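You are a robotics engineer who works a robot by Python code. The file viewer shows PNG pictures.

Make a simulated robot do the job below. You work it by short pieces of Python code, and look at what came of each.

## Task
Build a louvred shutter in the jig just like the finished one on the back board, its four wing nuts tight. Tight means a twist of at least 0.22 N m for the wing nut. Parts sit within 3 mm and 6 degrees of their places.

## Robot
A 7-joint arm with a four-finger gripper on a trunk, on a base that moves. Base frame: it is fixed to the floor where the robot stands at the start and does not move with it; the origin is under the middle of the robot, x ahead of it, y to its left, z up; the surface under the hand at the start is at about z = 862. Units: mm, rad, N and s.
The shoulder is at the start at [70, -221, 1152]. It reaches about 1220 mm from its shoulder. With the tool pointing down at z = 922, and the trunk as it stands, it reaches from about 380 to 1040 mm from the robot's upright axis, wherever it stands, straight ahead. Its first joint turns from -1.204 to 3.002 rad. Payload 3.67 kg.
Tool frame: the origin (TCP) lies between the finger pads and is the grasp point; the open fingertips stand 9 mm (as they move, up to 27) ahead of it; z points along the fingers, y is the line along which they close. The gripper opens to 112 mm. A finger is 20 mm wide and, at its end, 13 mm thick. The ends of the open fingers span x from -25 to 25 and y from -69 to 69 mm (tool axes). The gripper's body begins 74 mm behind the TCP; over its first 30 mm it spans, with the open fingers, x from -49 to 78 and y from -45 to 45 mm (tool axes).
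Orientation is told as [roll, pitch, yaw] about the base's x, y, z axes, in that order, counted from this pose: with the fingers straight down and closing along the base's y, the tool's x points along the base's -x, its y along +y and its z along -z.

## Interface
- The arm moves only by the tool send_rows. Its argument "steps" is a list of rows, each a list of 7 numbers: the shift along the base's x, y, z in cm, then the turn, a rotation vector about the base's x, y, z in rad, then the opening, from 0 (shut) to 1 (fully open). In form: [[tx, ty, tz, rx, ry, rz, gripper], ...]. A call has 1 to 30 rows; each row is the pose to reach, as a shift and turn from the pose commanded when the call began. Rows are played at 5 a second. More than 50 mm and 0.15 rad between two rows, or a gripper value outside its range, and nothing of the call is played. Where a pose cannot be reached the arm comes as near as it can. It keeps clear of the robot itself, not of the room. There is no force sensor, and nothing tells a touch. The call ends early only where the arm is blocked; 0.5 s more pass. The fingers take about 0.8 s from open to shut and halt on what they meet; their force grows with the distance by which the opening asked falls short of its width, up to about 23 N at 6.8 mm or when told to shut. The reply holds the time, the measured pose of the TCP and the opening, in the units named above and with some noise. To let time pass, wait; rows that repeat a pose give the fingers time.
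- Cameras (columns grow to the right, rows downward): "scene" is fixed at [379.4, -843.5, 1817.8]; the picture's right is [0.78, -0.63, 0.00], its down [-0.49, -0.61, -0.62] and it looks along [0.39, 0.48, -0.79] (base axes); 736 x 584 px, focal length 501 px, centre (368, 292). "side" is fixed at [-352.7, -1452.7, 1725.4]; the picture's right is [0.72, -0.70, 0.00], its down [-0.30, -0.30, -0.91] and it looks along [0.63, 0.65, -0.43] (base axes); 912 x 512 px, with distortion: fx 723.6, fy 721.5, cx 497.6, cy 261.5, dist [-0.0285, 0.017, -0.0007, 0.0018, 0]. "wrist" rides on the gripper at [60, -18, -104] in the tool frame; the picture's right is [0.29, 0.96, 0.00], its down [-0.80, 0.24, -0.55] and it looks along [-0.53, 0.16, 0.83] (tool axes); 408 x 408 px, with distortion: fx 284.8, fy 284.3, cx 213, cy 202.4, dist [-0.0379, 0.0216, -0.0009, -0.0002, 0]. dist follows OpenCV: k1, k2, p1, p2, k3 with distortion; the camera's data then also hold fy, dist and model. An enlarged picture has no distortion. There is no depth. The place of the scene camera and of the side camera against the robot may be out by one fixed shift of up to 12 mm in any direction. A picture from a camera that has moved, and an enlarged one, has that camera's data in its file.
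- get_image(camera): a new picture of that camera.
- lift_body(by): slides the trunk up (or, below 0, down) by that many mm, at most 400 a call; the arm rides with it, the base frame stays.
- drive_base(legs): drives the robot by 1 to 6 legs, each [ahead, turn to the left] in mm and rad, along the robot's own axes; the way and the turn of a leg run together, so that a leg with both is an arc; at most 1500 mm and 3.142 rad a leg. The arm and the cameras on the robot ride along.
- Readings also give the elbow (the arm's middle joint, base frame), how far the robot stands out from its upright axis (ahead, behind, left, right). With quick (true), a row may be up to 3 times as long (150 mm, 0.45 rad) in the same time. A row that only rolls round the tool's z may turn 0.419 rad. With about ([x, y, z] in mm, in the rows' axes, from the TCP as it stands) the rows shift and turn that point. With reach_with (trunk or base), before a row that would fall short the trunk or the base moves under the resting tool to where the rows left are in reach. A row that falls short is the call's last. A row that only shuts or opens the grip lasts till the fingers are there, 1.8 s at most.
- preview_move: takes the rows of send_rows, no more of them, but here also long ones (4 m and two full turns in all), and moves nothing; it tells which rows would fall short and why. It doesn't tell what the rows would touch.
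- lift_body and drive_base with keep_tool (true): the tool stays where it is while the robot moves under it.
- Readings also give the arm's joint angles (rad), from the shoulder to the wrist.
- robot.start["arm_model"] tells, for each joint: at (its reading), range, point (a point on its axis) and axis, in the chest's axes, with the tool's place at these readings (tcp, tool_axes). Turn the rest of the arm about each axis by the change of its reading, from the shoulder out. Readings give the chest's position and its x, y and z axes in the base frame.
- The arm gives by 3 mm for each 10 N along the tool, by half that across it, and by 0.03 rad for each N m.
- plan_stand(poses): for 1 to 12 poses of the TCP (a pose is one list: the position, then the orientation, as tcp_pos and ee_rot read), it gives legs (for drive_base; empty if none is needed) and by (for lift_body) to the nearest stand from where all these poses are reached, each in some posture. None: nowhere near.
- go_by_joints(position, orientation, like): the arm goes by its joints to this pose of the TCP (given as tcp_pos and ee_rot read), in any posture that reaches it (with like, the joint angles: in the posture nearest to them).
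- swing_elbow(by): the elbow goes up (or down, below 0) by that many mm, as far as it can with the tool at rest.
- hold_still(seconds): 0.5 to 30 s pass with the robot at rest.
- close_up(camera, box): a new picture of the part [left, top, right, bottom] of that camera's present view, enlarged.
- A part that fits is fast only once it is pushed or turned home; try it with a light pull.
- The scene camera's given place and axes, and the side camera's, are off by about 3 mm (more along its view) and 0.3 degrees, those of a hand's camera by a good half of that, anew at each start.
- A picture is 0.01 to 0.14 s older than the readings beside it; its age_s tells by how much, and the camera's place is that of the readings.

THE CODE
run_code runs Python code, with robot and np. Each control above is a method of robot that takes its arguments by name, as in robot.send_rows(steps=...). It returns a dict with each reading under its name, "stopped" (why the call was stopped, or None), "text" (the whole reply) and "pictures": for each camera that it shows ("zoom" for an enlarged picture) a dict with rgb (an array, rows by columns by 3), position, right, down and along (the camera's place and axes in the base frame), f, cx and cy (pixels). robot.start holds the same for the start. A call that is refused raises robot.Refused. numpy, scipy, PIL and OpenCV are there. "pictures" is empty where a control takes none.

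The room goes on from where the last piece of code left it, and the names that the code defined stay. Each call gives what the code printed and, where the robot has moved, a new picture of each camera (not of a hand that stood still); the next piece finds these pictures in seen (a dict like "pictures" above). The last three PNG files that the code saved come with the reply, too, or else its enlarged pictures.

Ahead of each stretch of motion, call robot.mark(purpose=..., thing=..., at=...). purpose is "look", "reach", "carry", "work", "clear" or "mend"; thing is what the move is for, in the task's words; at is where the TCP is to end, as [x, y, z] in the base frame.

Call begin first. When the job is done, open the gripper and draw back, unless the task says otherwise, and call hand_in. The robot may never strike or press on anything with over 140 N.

Request:
begin()

```text
The code runs in /workdir/runs/start0.
time_s: 0.0
tcp_pos: [626.6, -108.7, 1124.7]
ee_rot: [0.0, 0.0, 0.0]
opening: 112.0
joint angles: [2.824, 0.066, 0.284, 2.007, -0.197, -0.855, 0.382]
elbow: [267.3, -246.0, 1636.8]
trunk travel left (down, up): [-600.0, 240.0]
robot x, y, heading: [-0.9, 0.8, -0.002]
stands out: [693.0, 280.0, 300.0, 319.0]
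chest position: [0.0, 0.3, 1151.8]
chest axes: [[1.0, 0.0, -0.0001], [0.0, 1.0, 0.0003], [0.0001, -0.0003, 1.0]]
at 0 s; pictures: scene, wrist, side
```

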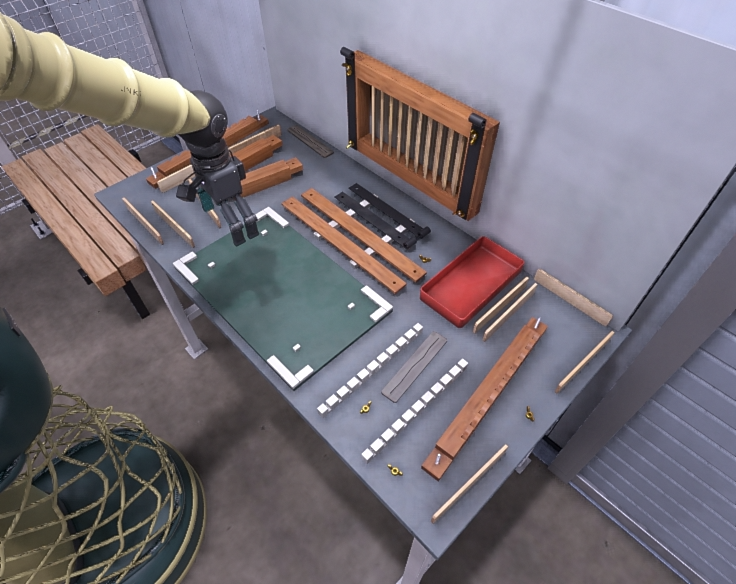

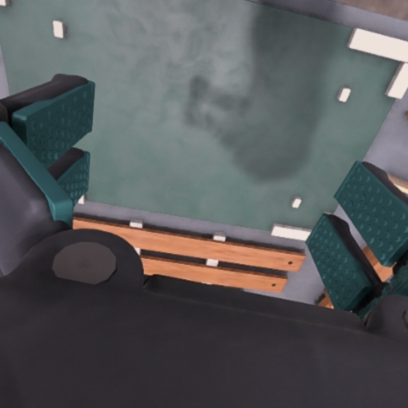

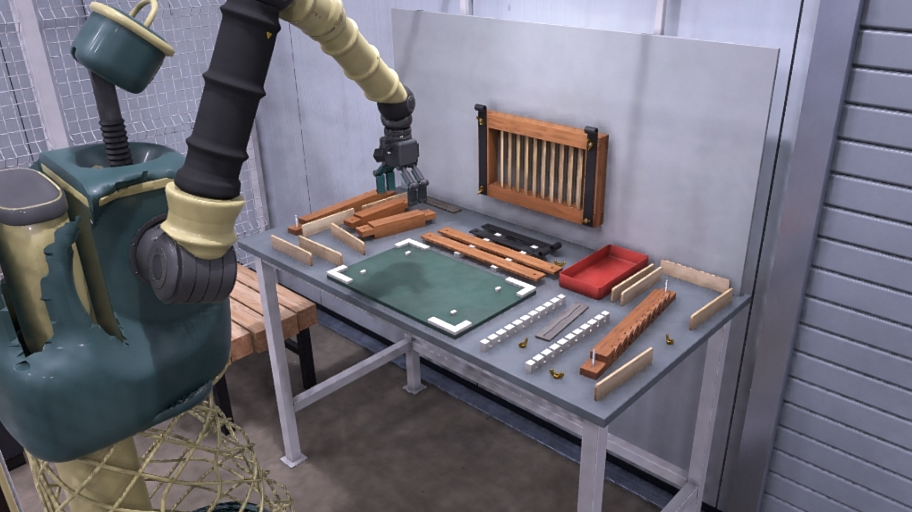

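```python
print(robot.start.keys())
for k,v in robot.start.items():
    if k!='pictures': print(k, v)
for c,p in robot.start['pictures'].items():
    print(c,{k:(v if k!='rgb' else v.shape) for k,v in p.items()})
r=robot.close_up(camera='scene',box=[330,35,510,230])
print(r['text'])
r=robot.close_up(camera='side',box=[465,90,620,240])
```

```text
dict_keys(['stopped', 'text', 'time_s', 'tcp_pos', 'ee_rot', 'opening', 'joint angles', 'elbow', 'trunk travel left (down, up)', 'robot x, y, heading', 'stands out', 'chest position', 'chest axes', 'pictures', 'arm_model'])
stopped None
text time_s: 0.0
tcp_pos: [626.6, -108.7, 1124.7]
ee_rot: [0.0, 0.0, 0.0]
opening: 112.0
joint angles: [2.824, 0.066, 0.284, 2.007, -0.197, -0.855, 0.382]
elbow: [267.3, -246.0, 1636.8]
trunk travel left (down, up): [-600.0, 240.0]
robot x, y, heading: [-0.9, 0.8, -0.002]
stands out: [693.0, 280.0, 300.0, 319.0]
chest position: [0.0, 0.3, 1151.8]
chest axes: [[1.0, 0.0, -0.0001], [0.0, 1.0, 0.0003], [0.0001, -0.0003, 1.0]]
time_s 0.0
tcp_pos [626.6, -108.7, 1124.7]
ee_rot [0.0, 0.0, 0.0]
opening 112.0
joint angles [2.824, 0.066, 0.284, 2.007, -0.197, -0.855, 0.382]
elbow [267.3, -246.0, 1636.8]
trunk travel left (down, up) [-600.0, 240.0]
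robot x, y, heading [-0.9, 0.8, -0.002]
stands out [693.0, 280.0, 300.0, 319.0]
chest position [0.0, 0.3, 1151.8]
chest axes [[1.0, 0.0, -0.0001], [0.0, 1.0, 0.0003], [0.0001, -0.0003, 1.0]]
arm_model {'at': [2.82412, 0.06702, 0.28431, 2.00678, -0.19792, -0.85556, 0.38223], 'range': [[-1.15192, 2.96706], [-0.40143, 2.56563], [-2.56563, 2.56563], [0.03491, 2.51327], [-2.86234, 2.86234], [-2.00713, 2.00713], [-3.00197, 3.00197]], 'point': [[69.8, -135.9, 0.1], [69.8, -221.2, 0.1], [118.4, -231.6, 148.0], [265.3, -245.6, 482.8], [397.4, -200.2, 409.1], [626.0, -108.3, 195.1], [626.0, -108.3, 140.1]], 'axis': [[0.0, -1.0, 0.0003], [0.9501, -0.0001, -0.3121], [0.3114, -0.0667, 0.948], [-0.2465, 0.9577, 0.1483], [0.7004, 0.2818, -0.6557], [0.3734, -0.9277, 0.0002], [0.0002, -0.0001, -1.0]], 'slides': [False, False, False, False, False, False, False], 'tcp': [626.0, -108.3, -26.4], 'tool_axes': [[-1.0, -0.0004, -0.0002], [-0.0004, 1.0, -0.0001], [0.0002, -0.0001, -1.0]]}
scene {'position': array([ 379.4, -843.5, 1817.8]), 'right': array([ 0.7762, -0.6305,  0.    ]), 'down': array([-0.495 , -0.6093, -0.6194]), 'along': array([ 0.3906,  0.4808, -0.7851]), 'f': 501.4, 'cx': 368.0, 'cy': 292.0, 'age_s': 0.077, 'rgb': (584, 736, 3)}
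wrist {'position': array([ 567.9, -127.4, 1227.6]), 'right': array([-2.885e-01,  9.575e-01, -2.000e-04]), 'down': array([0.7969, 0.2402, 0.5543]), 'along': array([ 0.5308,  0.1597, -0.8323]), 'f': 284.8, 'cx': 213.0, 'cy': 202.4, 'fy': 284.3, 'dist': array([-0.0379,  0.0216, -0.0009, -0.0002,  0.    ]), 'model': 'radial', 'age_s': 0.033, 'rgb': (408, 408, 3)}
side {'position': array([ -352.7, -1452.7,  1725.4]), 'right': array([ 0.7164, -0.6977,  0.    ]), 'down': array([-0.2968, -0.3047, -0.905 ]), 'along': array([ 0.6314,  0.6484, -0.4253]), 'f': 723.6, 'cx': 497.6, 'cy': 261.5, 'fy': 721.5, 'dist': array([-0.0285,  0.017 , -0.0007,  0.0018,  0.    ]), 'model': 'radial', 'age_s': 0.068, 'rgb': (512, 912, 3)}
2.99 times; it has an f, cx and cy of its own
at 0 s; pictures: 002_zoom.png, 003_zoom.png
```

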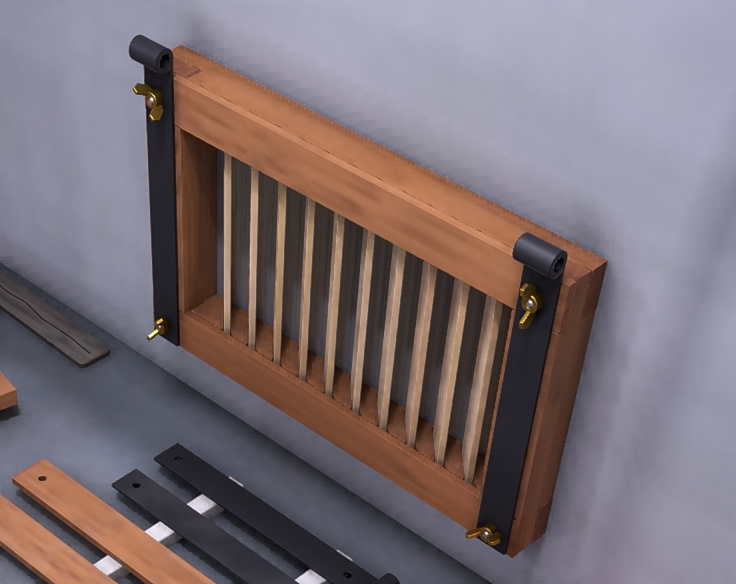

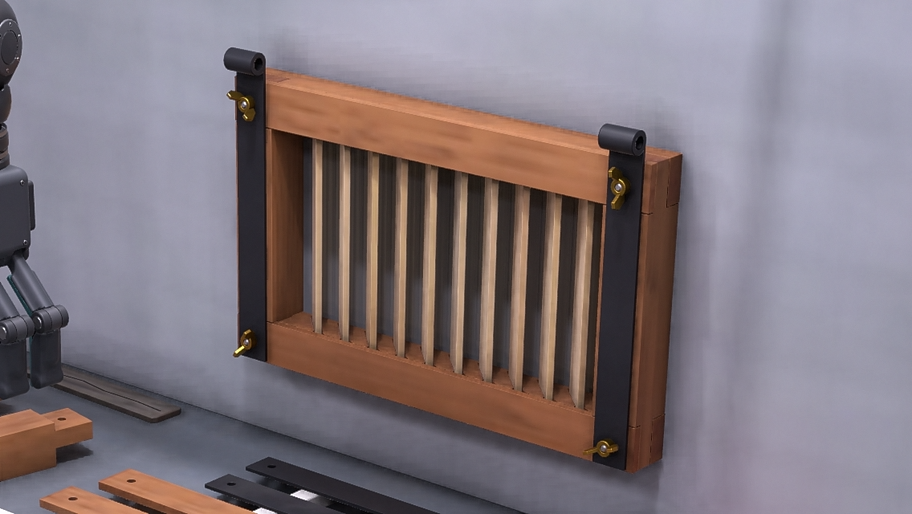

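```python
from PIL import Image, ImageDraw
import cv2
Z={}
def zoom(cam,box,name=None):
    r=robot.close_up(camera=cam,box=list(box))
    p=r['pictures']['zoom']
    if name: Z[name]=p
    return p
zoom('scene',[110,95,320,260],'s_left')
zoom('scene',[270,170,450,310],'s_mid')
zoom('scene',[400,250,640,530],'s_right')
```

```text
at 0 s; pictures: 004_zoom.png, 005_zoom.png, 006_zoom.png
```

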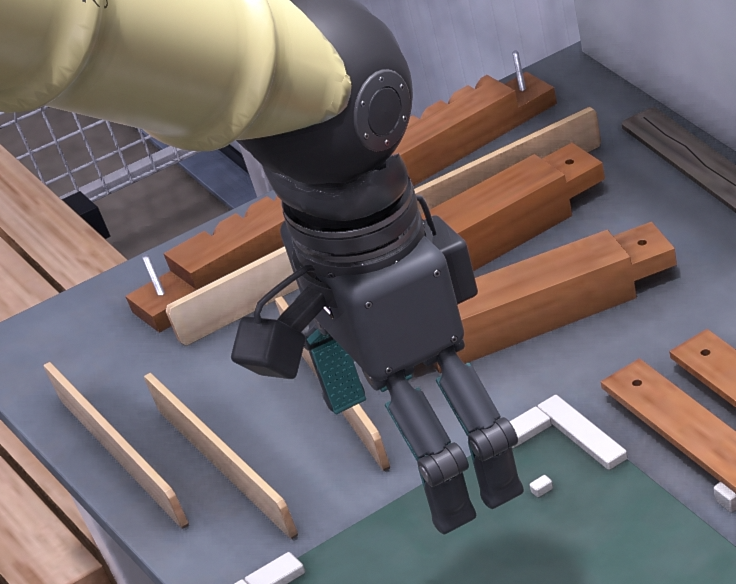

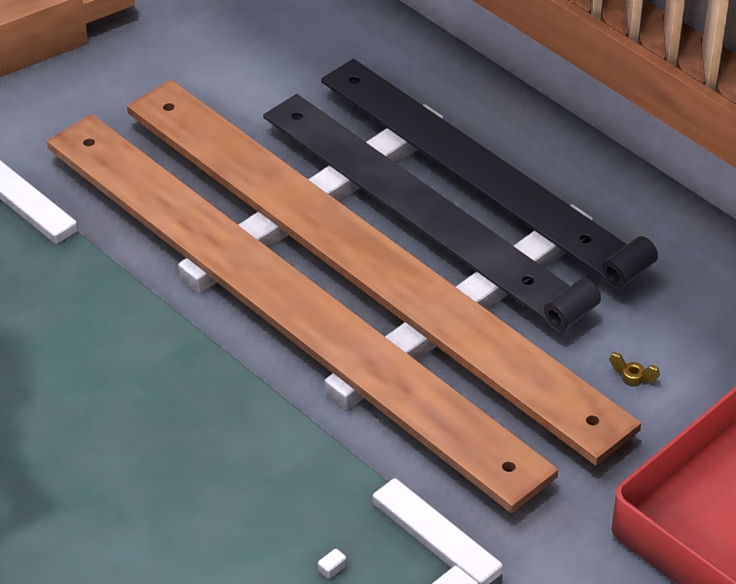

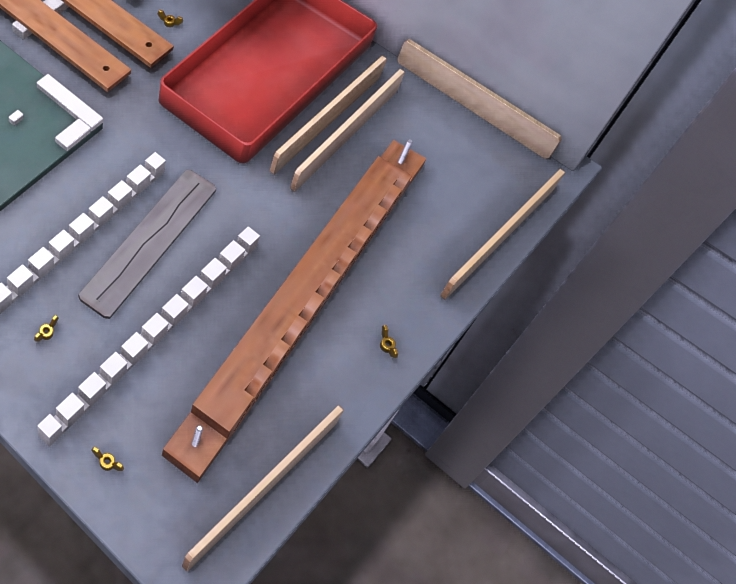

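```python
zoom('side',[260,170,460,290],'d_left')
zoom('side',[400,195,600,310],'d_mid')
zoom('side',[540,250,760,410],'d_right')
```

```text
at 0 s; pictures: 007_zoom.png, 008_zoom.png, 009_zoom.png
```

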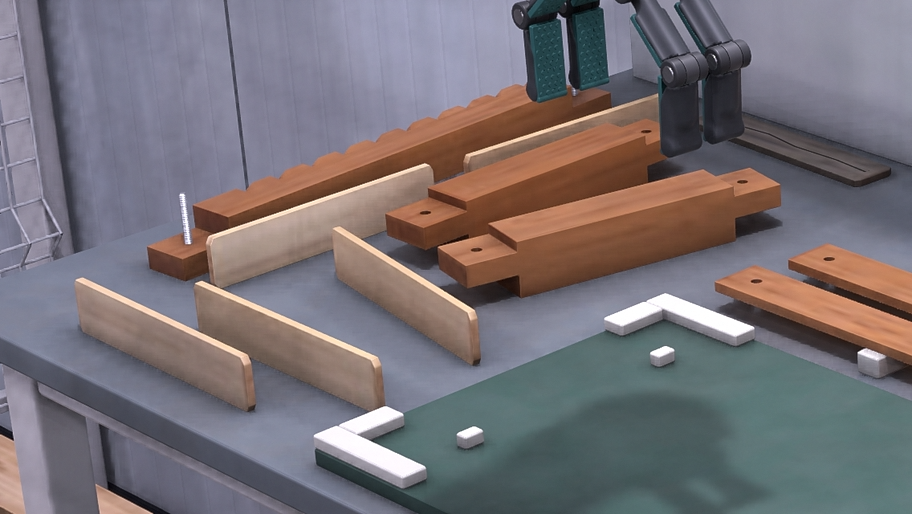

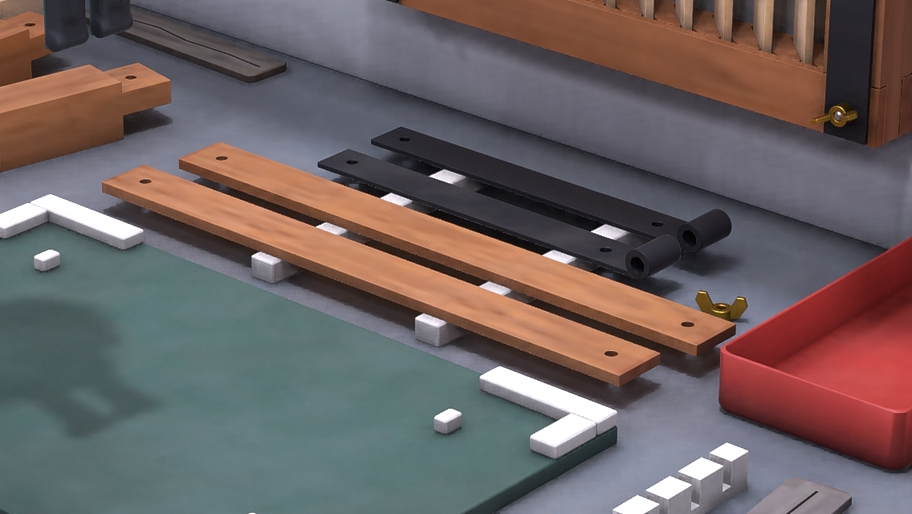

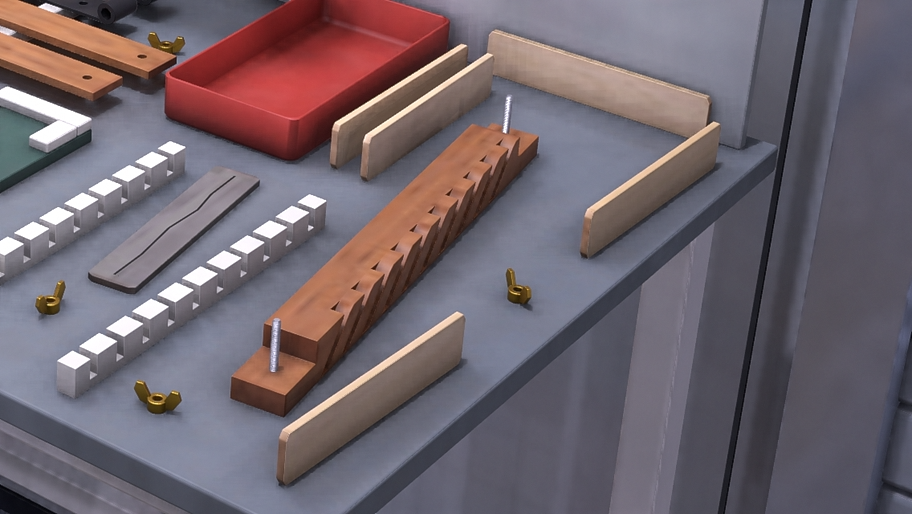

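```python
def proj(p,P):
    P=np.atleast_2d(np.array(P,float))-np.array(p['position'])
    x=P@np.array(p['right']); y=P@np.array(p['down']); z=P@np.array(p['along'])
    x=x/z;y=y/z
    if 'dist' in p and p['dist'] is not None:
        k1,k2,p1,p2,k3=p['dist']; r2=x*x+y*y; g=1+k1*r2+k2*r2**2+k3*r2**3
        x,y=x*g+2*p1*x*y+p2*(r2+2*x*x), y*g+p1*(r2+2*y*y)+2*p2*x*y
    return np.stack([p['cx']+p['f']*x,p['cy']+p.get('fy',p['f'])*y],-1)
def ray(p,uv):
    x=(uv[0]-p['cx'])/p['f']; y=(uv[1]-p['cy'])/p.get('fy',p['f'])
    if 'dist' in p and p['dist'] is not None:
        k1,k2,p1,p2,k3=p['dist']; x0,y0=x,y
        for i in range(20):
            r2=x*x+y*y; g=1+k1*r2+k2*r2**2+k3*r2**3
            x,y=(x0-2*p1*x*y-p2*(r2+2*x*x))/g,(y0-p1*(r2+2*y*y)-2*p2*x*y)/g
    d=x*np.array(p['right'])+y*np.array(p['down'])+np.array(p['along'])
    return np.array(p['position'],float),d/np.linalg.norm(d)
def onz(p,uv,z):
    o,d=ray(p,uv); return o+d*(z-o[2])/d[2]
def onplane(p,uv,n,c):
    o,d=ray(p,uv); n=np.array(n,float); return o+d*(c-o@n)/(d@n)
def tri(*obs):
    A=np.zeros((3,3));b=np.zeros(3);R=[]
    for p,uv in obs:
        o,d=ray(p,uv);M=np.eye(3)-np.outer(d,d);A+=M;b+=M@o;R.append((o,M))
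    X=np.linalg.solve(A,b)
    return X,[round(float(np.linalg.norm(M@(X-o))),2) for o,M in R]
np.set_printoptions(precision=2,suppress=True,linewidth=160)
p=zoom('side',[555,120,615,235],'m1'); print({k:v for k,v in p.items() if k!='rgb'})
zoom('side',[470,150,570,215],'m2')
zoom('scene',[410,130,510,225],'m3')
```

```text
{'position': array([ -352.7, -1452.7,  1725.4]), 'right': array([ 0.72, -0.7 ,  0.  ]), 'down': array([-0.3 , -0.3 , -0.91]), 'along': array([ 0.63,  0.65, -0.43]), 'f': 3220.2, 'cx': 66.9, 'cy': 631.9, 'age_s': 0.068}
at 0 s; pictures: 010_zoom.png, 011_zoom.png, 012_zoom.png
```

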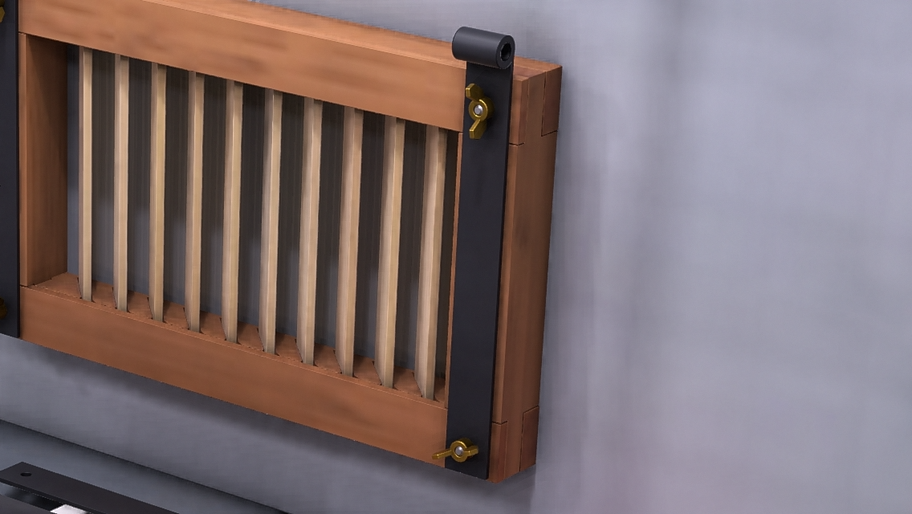

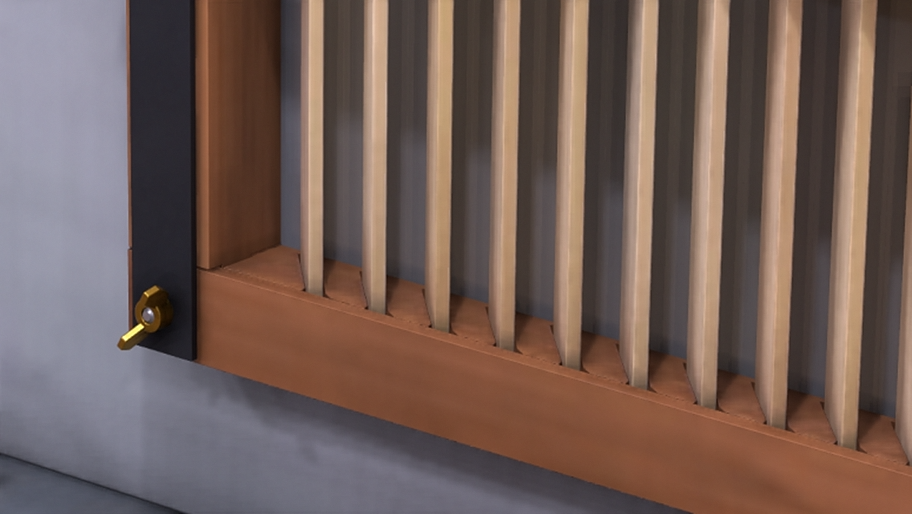

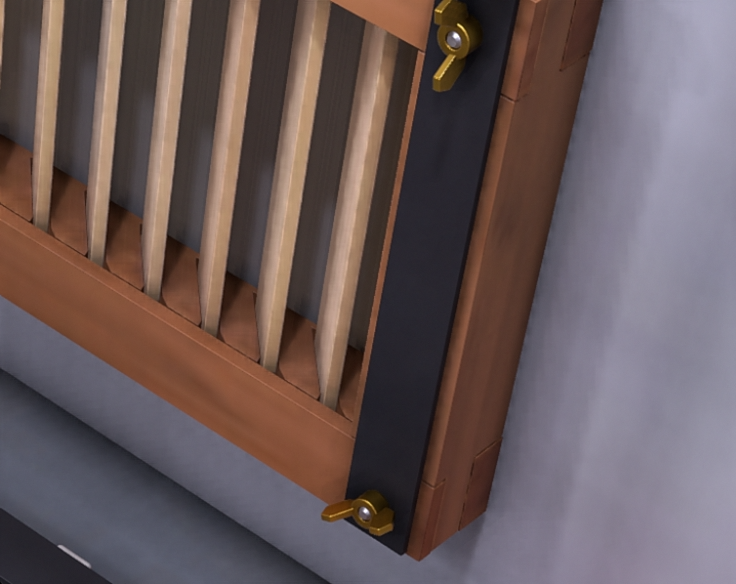

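```python
def zat(cam,P,w=None,name=None,mag=6):
    base=CUR[cam]
    uv=proj(base,P)[0]
    H,W=base['rgb'].shape[:2]
    hw=W/mag/2; hh=H/mag/2
    l=min(max(uv[0]-hw,0),W-2*hw); t=min(max(uv[1]-hh,0),H-2*hh)
    return zoom(cam,[int(round(l)),int(round(t)),int(round(l+2*hw)),int(round(t+2*hh))],name)
CUR=dict(robot.start['pictures'])
zoom('scene',[165,195,410,395],'jig')
zoom('side',[315,225,545,345],'jigd')
zoom('side',[570,300,680,385],'stile_d')
```

```text
at 0 s; pictures: 013_zoom.png, 014_zoom.png, 015_zoom.png
```

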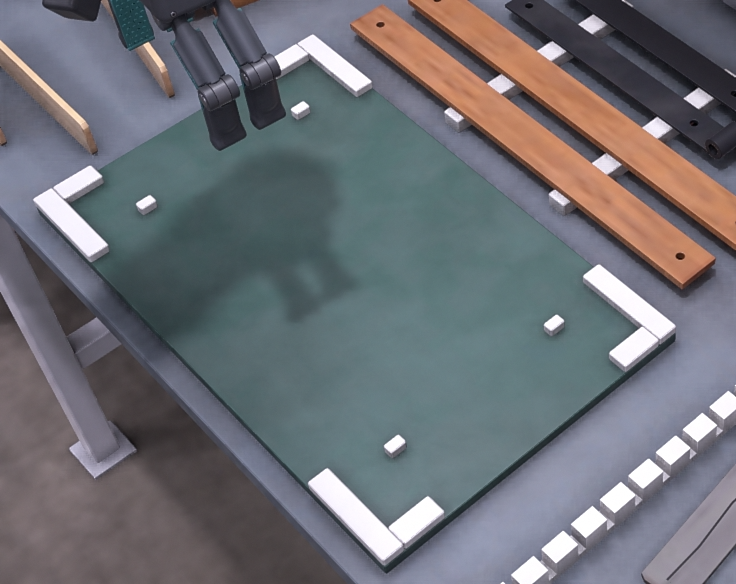

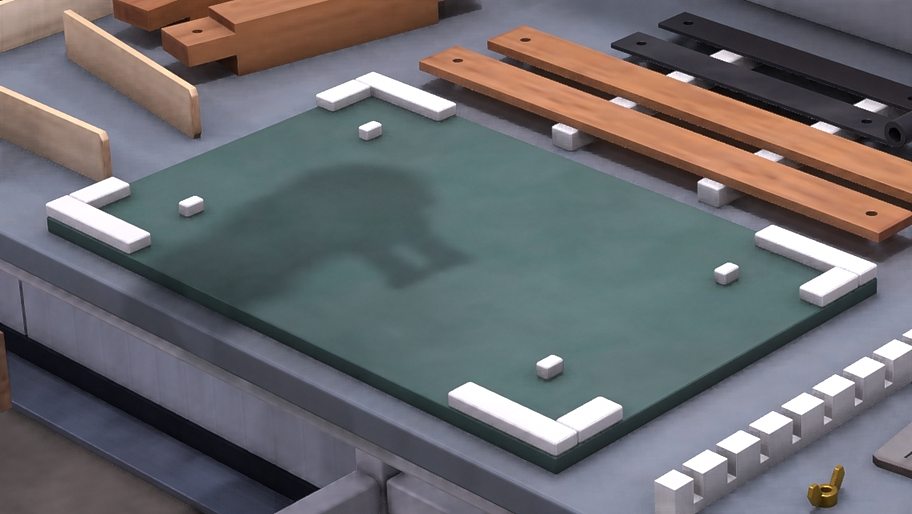

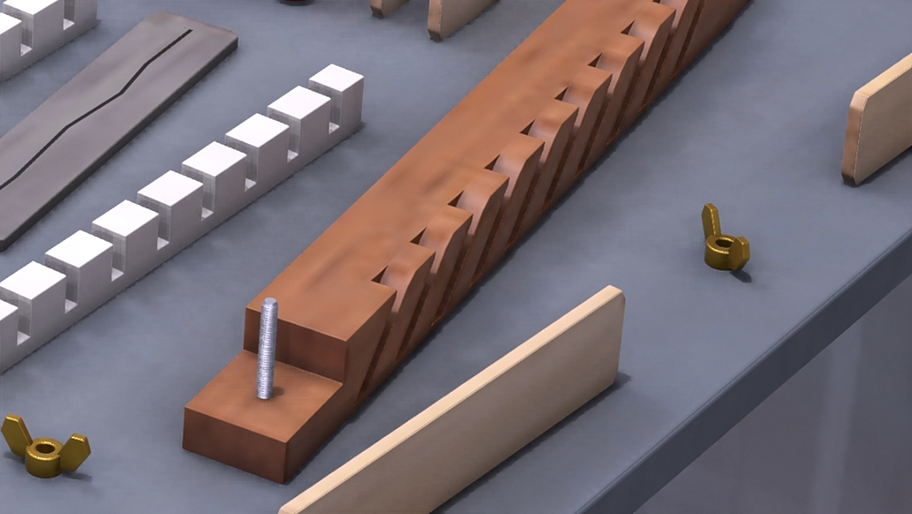

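```python
import time
def mosaic(cam,box,mag=6):
    base=robot.get_image(camera=cam)['pictures'][cam]
    H,W=base['rgb'].shape[:2]
    w=int(W/mag); h=int(H/mag)
    l0,t0,r0,b0=box
    F=base['f']*mag
    Wm=int((r0-l0)*mag);Hm=int((b0-t0)*mag)
    out=np.zeros((Hm,Wm,3),np.float32); wt=np.zeros((Hm,Wm),np.float32)
    cx=(base['cx']-l0)*mag; cy=(base['cy']-t0)*mag
    nx=int(np.ceil((r0-l0-w)/(w-8)))+1; ny=int(np.ceil((b0-t0-h)/(h-8)))+1
    for l in np.linspace(l0,max(l0,r0-w),max(nx,1)):
        for t in np.linspace(t0,max(t0,b0-h),max(ny,1)):
            l_=int(round(l));t_=int(round(t))
            p=zoom(cam,[l_,t_,l_+w,t_+h])
            assert np.allclose(p['along'],base['along'],atol=3e-3)
            s=F/p['f']
            # pixel index i has continuous coordinate i+0.5
            M=np.array([[s,0,cx-s*p['cx']+0.5*s-0.5],[0,s,cy-s*p['cy']+0.5*s-0.5]])
            im=cv2.warpAffine(p['rgb'].astype(np.float32),M,(Wm,Hm),flags=cv2.INTER_LINEAR)
            m=np.zeros(p['rgb'].shape[:2],np.float32); m[3:-3,3:-3]=1
            m=cv2.warpAffine(m,M,(Wm,Hm),flags=cv2.INTER_NEAREST)
            out+=im*m[...,None]; wt+=m
    out/=np.maximum(wt,1)[...,None]
    return dict(rgb=out.clip(0,255).astype(np.uint8),position=np.array(base['position']),right=np.array(base['right']),down=np.array(base['down']),along=np.array(base['along']),f=F,cx=cx,cy=cy)
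def ortho(p,O,U,V,w,h,res):
    # image x along U, image y along V ; O is the centre
    O,U,V=[np.array(a,float) for a in (O,U,V)]
    nu=int(w/res);nv=int(h/res)
    a=(np.arange(nu)+0.5-nu/2)*res;b=(np.arange(nv)+0.5-nv/2)*res
    P=O+a[None,:,None]*U+b[:,None,None]*V
    uv=(proj(p,P.reshape(-1,3)).reshape(nv,nu,2)-0.5).astype(np.float32)
    return cv2.remap(p['rgb'],uv[...,0],uv[...,1],cv2.INTER_LINEAR)
def top(p,x,y,z,w,h,res,grid=50):
    im=ortho(p,[x,y,z],[0,-1,0],[-1,0,0],w,h,res).copy()
    if grid:
        ov=im.copy()
        for gy in np.arange(np.ceil((y-w/2)/grid)*grid,y+w/2,grid):
            u=int((y+w/2-gy)/res); cv2.line(ov,(u,0),(u,im.shape[0]),(255,255,0),1); cv2.putText(im,str(int(gy)),(u+2,12),0,0.4,(255,255,0),1)
        for gx in np.arange(np.ceil((x-h/2)/grid)*grid,x+h/2,grid):
            v=int((x+h/2-gx)/res); cv2.line(ov,(0,v),(im.shape[1],v),(255,255,0),1); cv2.putText(im,str(int(gx)),(2,v-2),0,0.4,(255,255,0),1)
        im=cv2.addWeighted(im,0.75,ov,0.25,0)
    return im
def save(im,n): Image.fromarray(np.asarray(im,np.uint8)).save(n)
t=time.time()
S0=mosaic('scene',[90,40,640,560]); print(time.time()-t)
D0=mosaic('side',[235,95,760,425]); print(time.time()-t)
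save(top(S0,780,-250,855,1500,760,1.0,100),'t1.png')
save(top(D0,780,-250,855,1500,760,1.0,100),'t2.png')
```

```text
59.14571952819824
104.3146653175354
at 0 s; pictures: t1.png, t2.png
```

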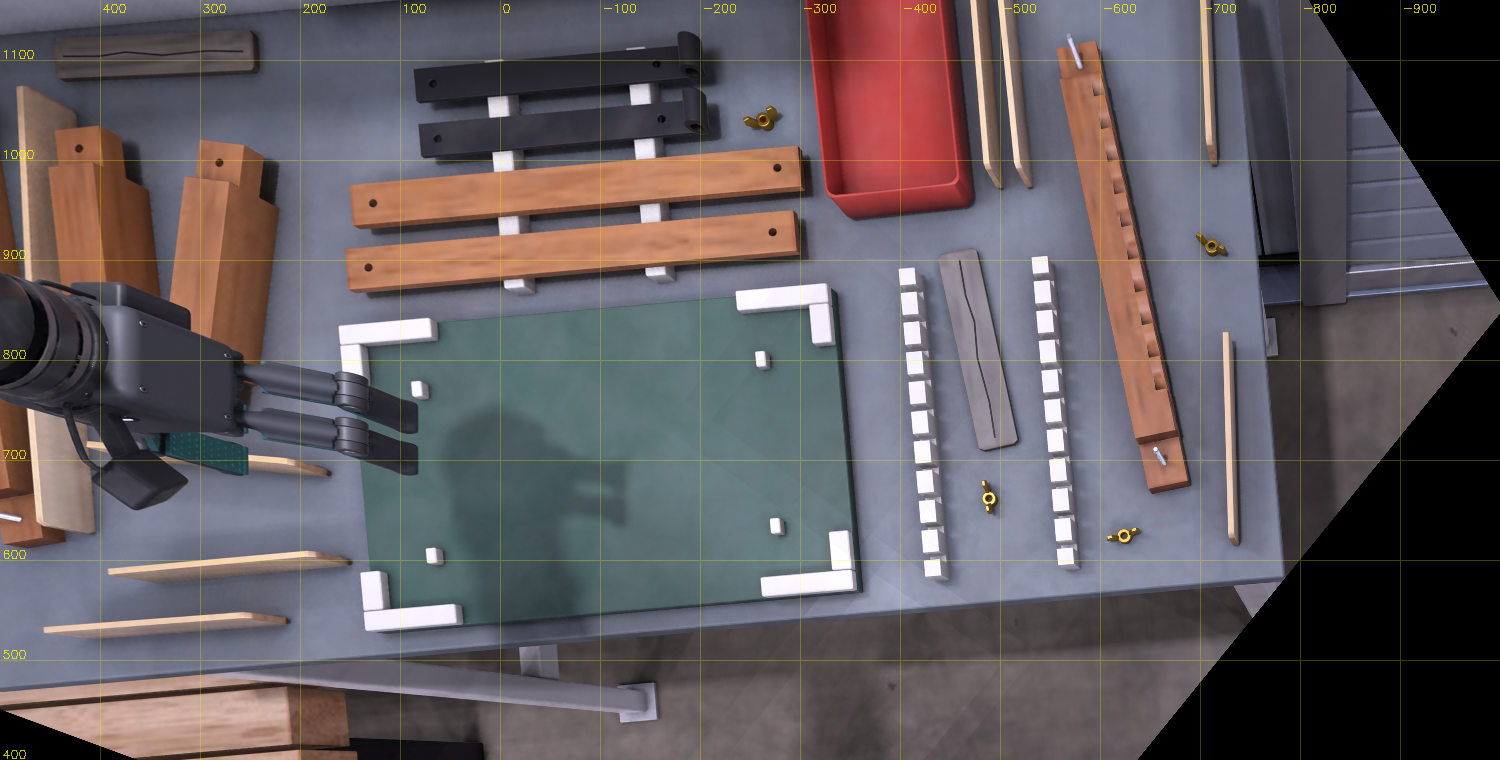

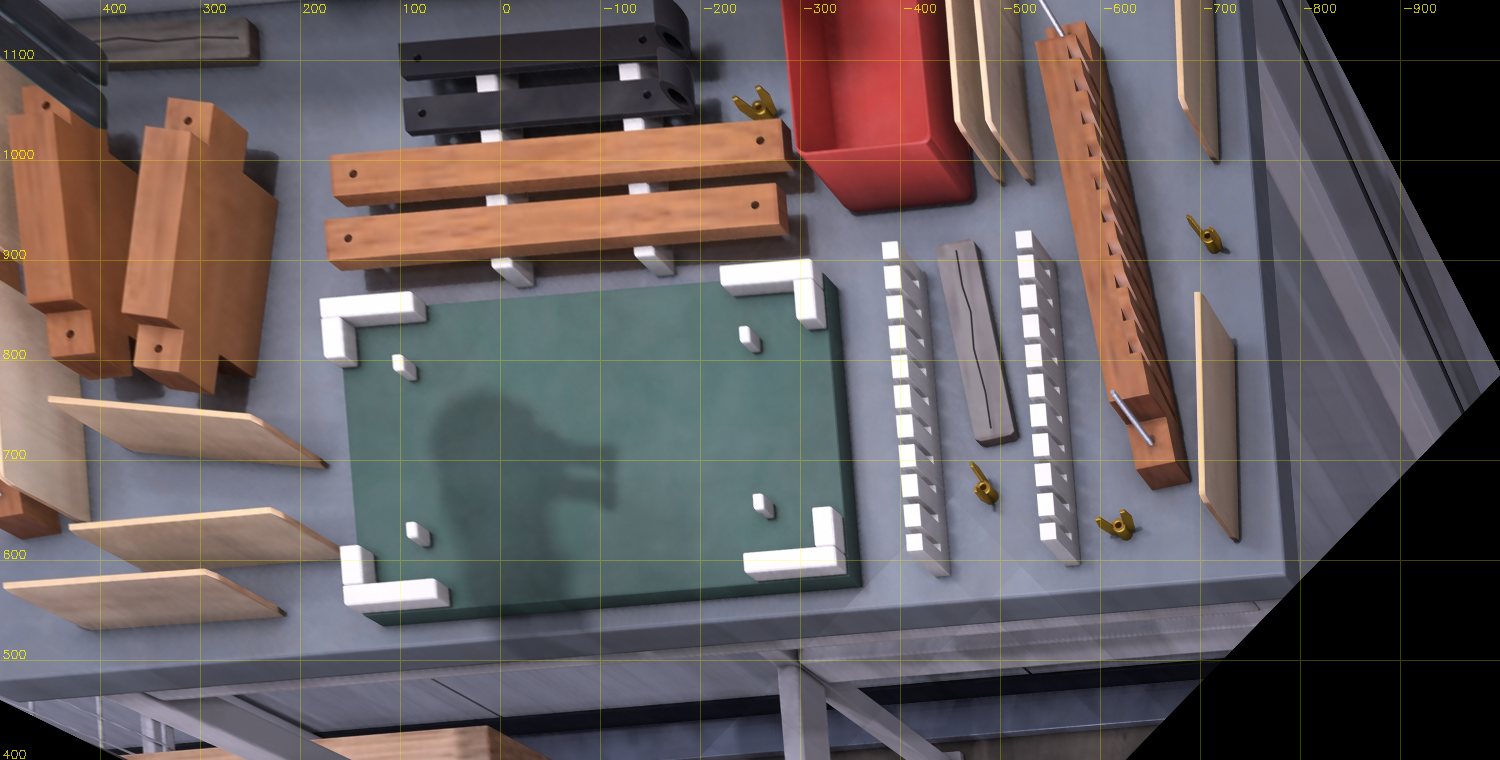

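```python
t=time.time()
W0=mosaic('wrist',[0,0,408,320],mag=3); print(time.time()-t)
save(W0['rgb'],'w0.png')
save(top(W0,720,-100,870,700,500,0.5,50),'t1.png')
save(top(S0,720,-100,870,700,500,0.5,50),'t2.png')
```

```text
9.107424020767212
at 0 s; pictures: w0.png, t1.png, t2.png
```

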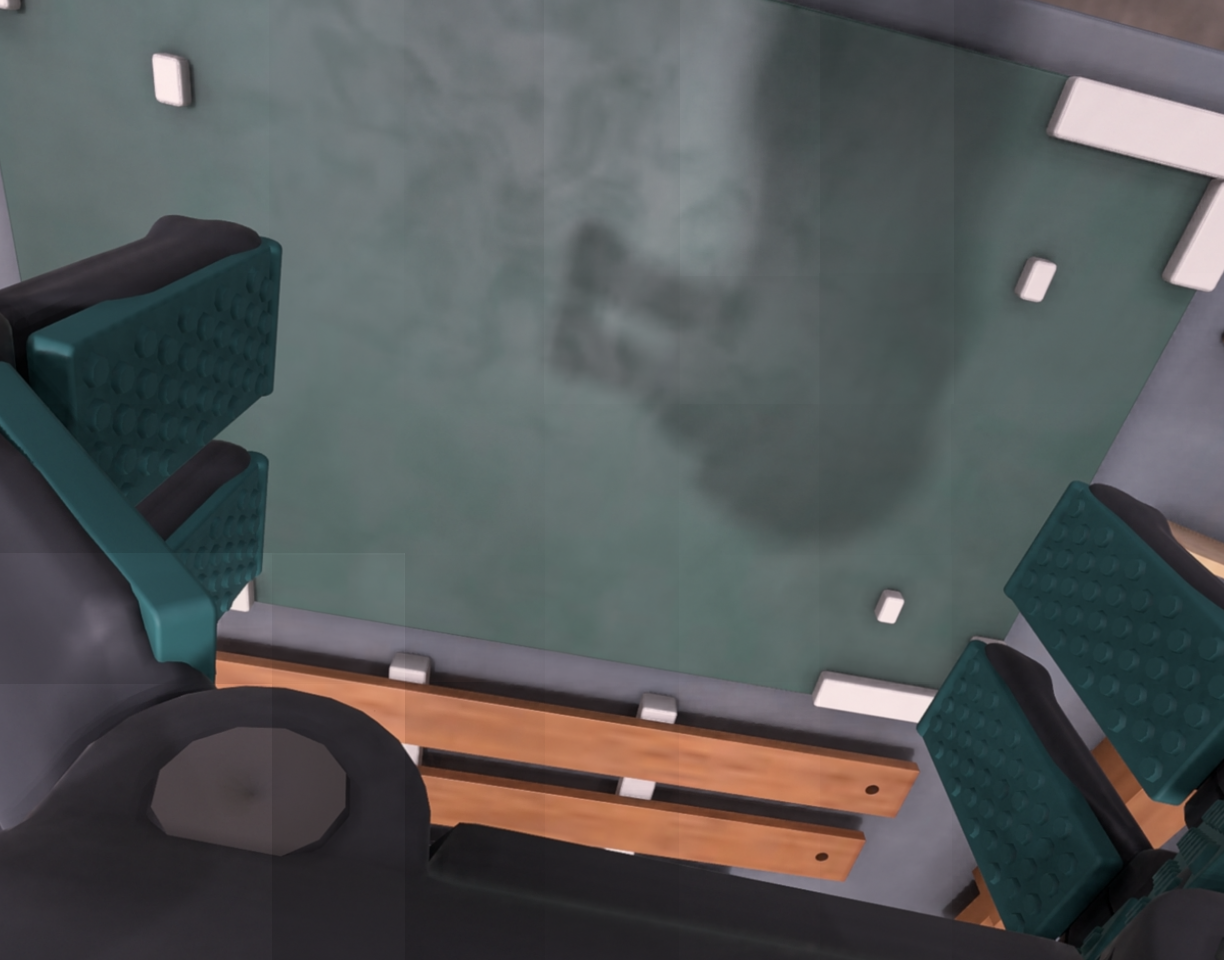

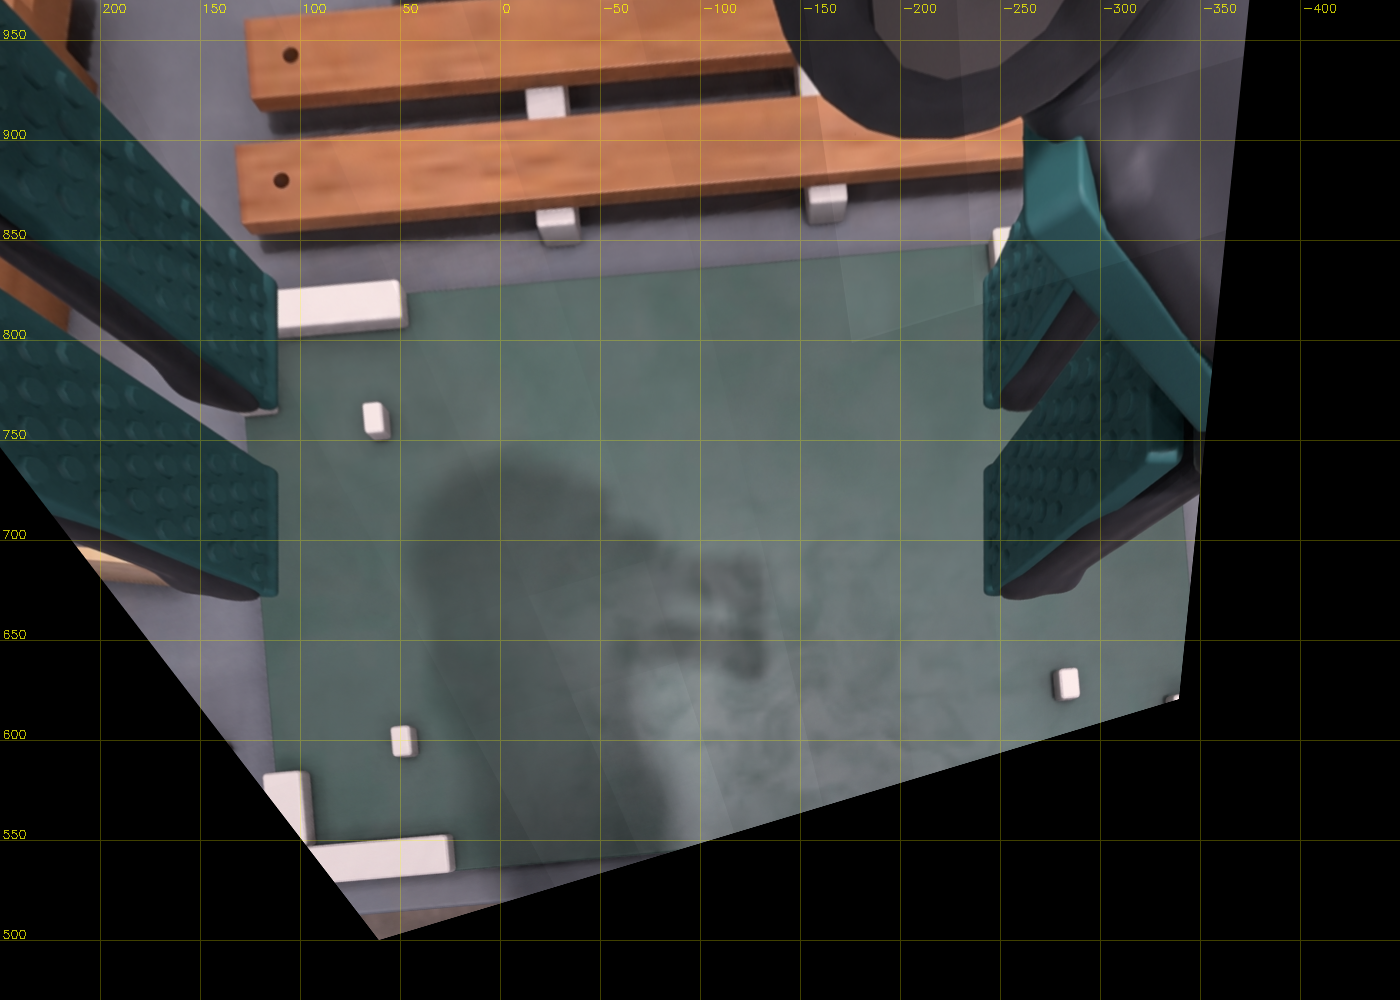

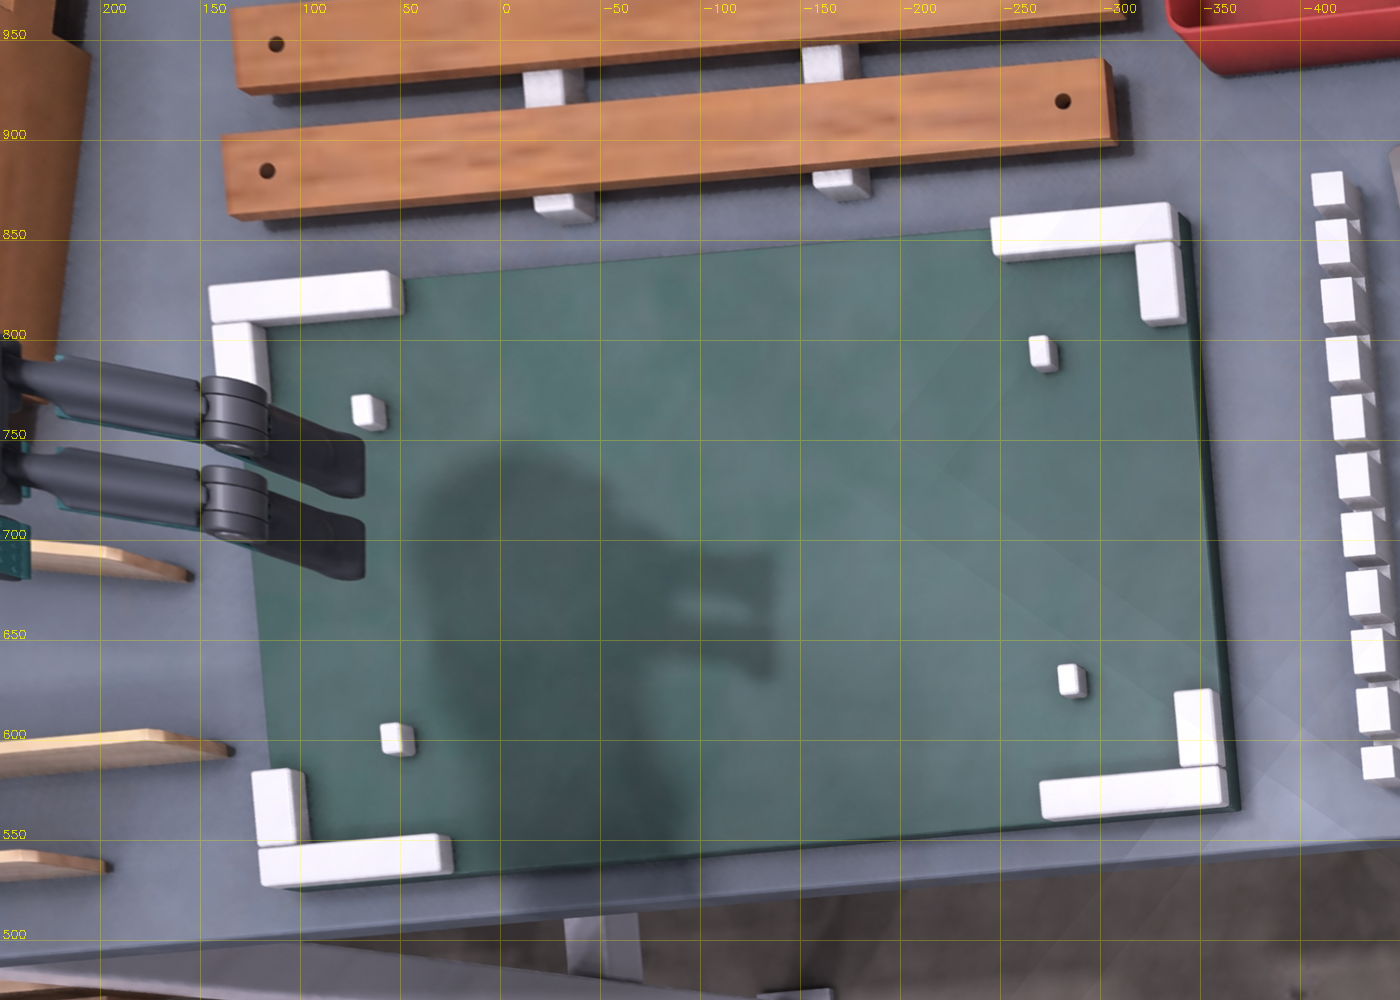

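```python
from scipy import ndimage as ndi
from scipy.optimize import least_squares
from scipy.spatial.transform import Rotation as Rot
def hole(p,P,r=4.0,win=9,res=0.1,dbg=None):
    """centre of a dark hole near P on the plane z=P[2]; returns image uv, world point, radius"""
    P=np.array(P,float)
    for it in range(2):
        im=ortho(p,P,[1,0,0],[0,1,0],2*(win+r+2),2*(win+r+2),res).astype(np.float32)
        g=ndi.gaussian_filter(im.sum(2),2)
        n=g.shape[0]; c=np.array([n/2-0.5,n/2-0.5])
        if it==0:
            yy,xx=np.mgrid[-int((r+2)/res):int((r+2)/res)+1,-int((r+2)/res):int((r+2)/res)+1]; rr=np.hypot(xx,yy)*res
            k=(rr<r-0.5)/(rr<r-0.5).sum()-((rr>r+0.5)&(rr<r+2))/((rr>r+0.5)&(rr<r+2)).sum()
            s=cv2.filter2D(g,-1,k.astype(np.float32))
            m=int((r+2)/res); s2=s[m:-m,m:-m]; j,i=np.unravel_index(s2.argmin(),s2.shape); c=np.array([i+m,j+m],float)
        pts=[]
        for a in np.linspace(0,2*np.pi,48,endpoint=False):
            t=np.arange(r-1.5,r+1.5,0.05)/res
            v=ndi.map_coordinates(g,[c[1]+t*np.sin(a),c[0]+t*np.cos(a)],order=1)
            k=np.gradient(v).argmax(); pts.append(c+t[k]*np.array([np.cos(a),np.sin(a)]))
        pts=np.array(pts)
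        o=least_squares(lambda q:np.linalg.norm(pts-q[:2],axis=1)-q[2],[c[0],c[1],r/res],loss='cauchy',f_scale=1.5).x
        P=P+np.array([(o[0]-(n/2-0.5))*res,(o[1]-(n/2-0.5))*res,0])
    return proj(p,P)[0],P,o[2]*res
def viaortho(p,x,y,z0,z):  # point read at (x,y) in an ortho of height z0 -> world at height z
    return onz(p,proj(p,[x,y,z0])[0],z)
HO={'c1L':((892,132),(922,152)),'c1R':((928,-272),(955,-255)),'c2L':((957,127),(986,147)),'c2R':((992,-277),(1020,-260)),
    's1L':((1021,63),(1046,78)),'s1R':((1041,-161),(1065,-147)),'s2L':((1077,68),(1102,83)),'s2R':((1096,-156),(1120,-142)),
    'r1F':((997,281),(1040,312)),'r2F':((1011,421),(1055,454))}
OBS={}
for k,(a,b) in HO.items():
    X,e=tri((S0,proj(S0,[*a,855])[0]),(D0,proj(D0,[*b,855])[0]))
    u1,P1,r1=hole(S0,viaortho(S0,*a,855,X[2]),win=2.5); u2,P2,r2=hole(D0,viaortho(D0,*b,855,X[2]),win=2.5)
    X,e=tri((S0,u1),(D0,u2)); OBS[k]={'S0':u1,'D0':u2,'X':X}
    print(k,X,e,round(r1,2),round(r2,2))
for a,b in [('c1L','c1R'),('c2L','c2R'),('s1L','s1R'),('s2L','s2R')]:
    d=OBS[a]['X']-OBS[b]['X']; print(a,np.linalg.norm(d),np.degrees(np.arctan2(-d[0],d[1])))
save(top(S0,900,-620,890,260,520,0.35,50),'t1.png')
save(top(S0,820,380,890,400,680,0.5,50),'t2.png')
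```

```text
c1L [877.07  98.6  885.43] [1.85, 1.85] 3.88 3.83
c1R [ 913.76 -290.14  881.85] [1.93, 1.93] 3.94 3.89
c2L [939.5   94.17 885.27] [2.02, 2.02] 3.89 3.87
c2R [ 976.66 -294.57  881.49] [2.07, 2.07] 3.94 3.92
s1L [1005.14   35.72  880.59] [2.25, 2.25] 3.84 3.73
s1R [1026.51 -179.61  877.94] [2.25, 2.25] 3.88 3.69
s2L [1058.84   40.38  880.58] [2.35, 2.35] 3.86 3.8
s2R [1080.31 -174.93  877.88] [2.28, 2.28] 3.83 3.7
r1F [970.28 227.76 898.14] [2.05, 2.05] 3.84 3.79
r2F [982.71 359.63 899.68] [1.92, 1.92] 3.85 3.82
c1L 390.4878614139829 5.391918055270782
c2L 390.53220086382856 5.460386710297548
s1L 216.41074948347077 5.667758447609642
s2L 216.39138536415484 5.695458865028225
at 0 s; pictures: t1.png, t2.png
```

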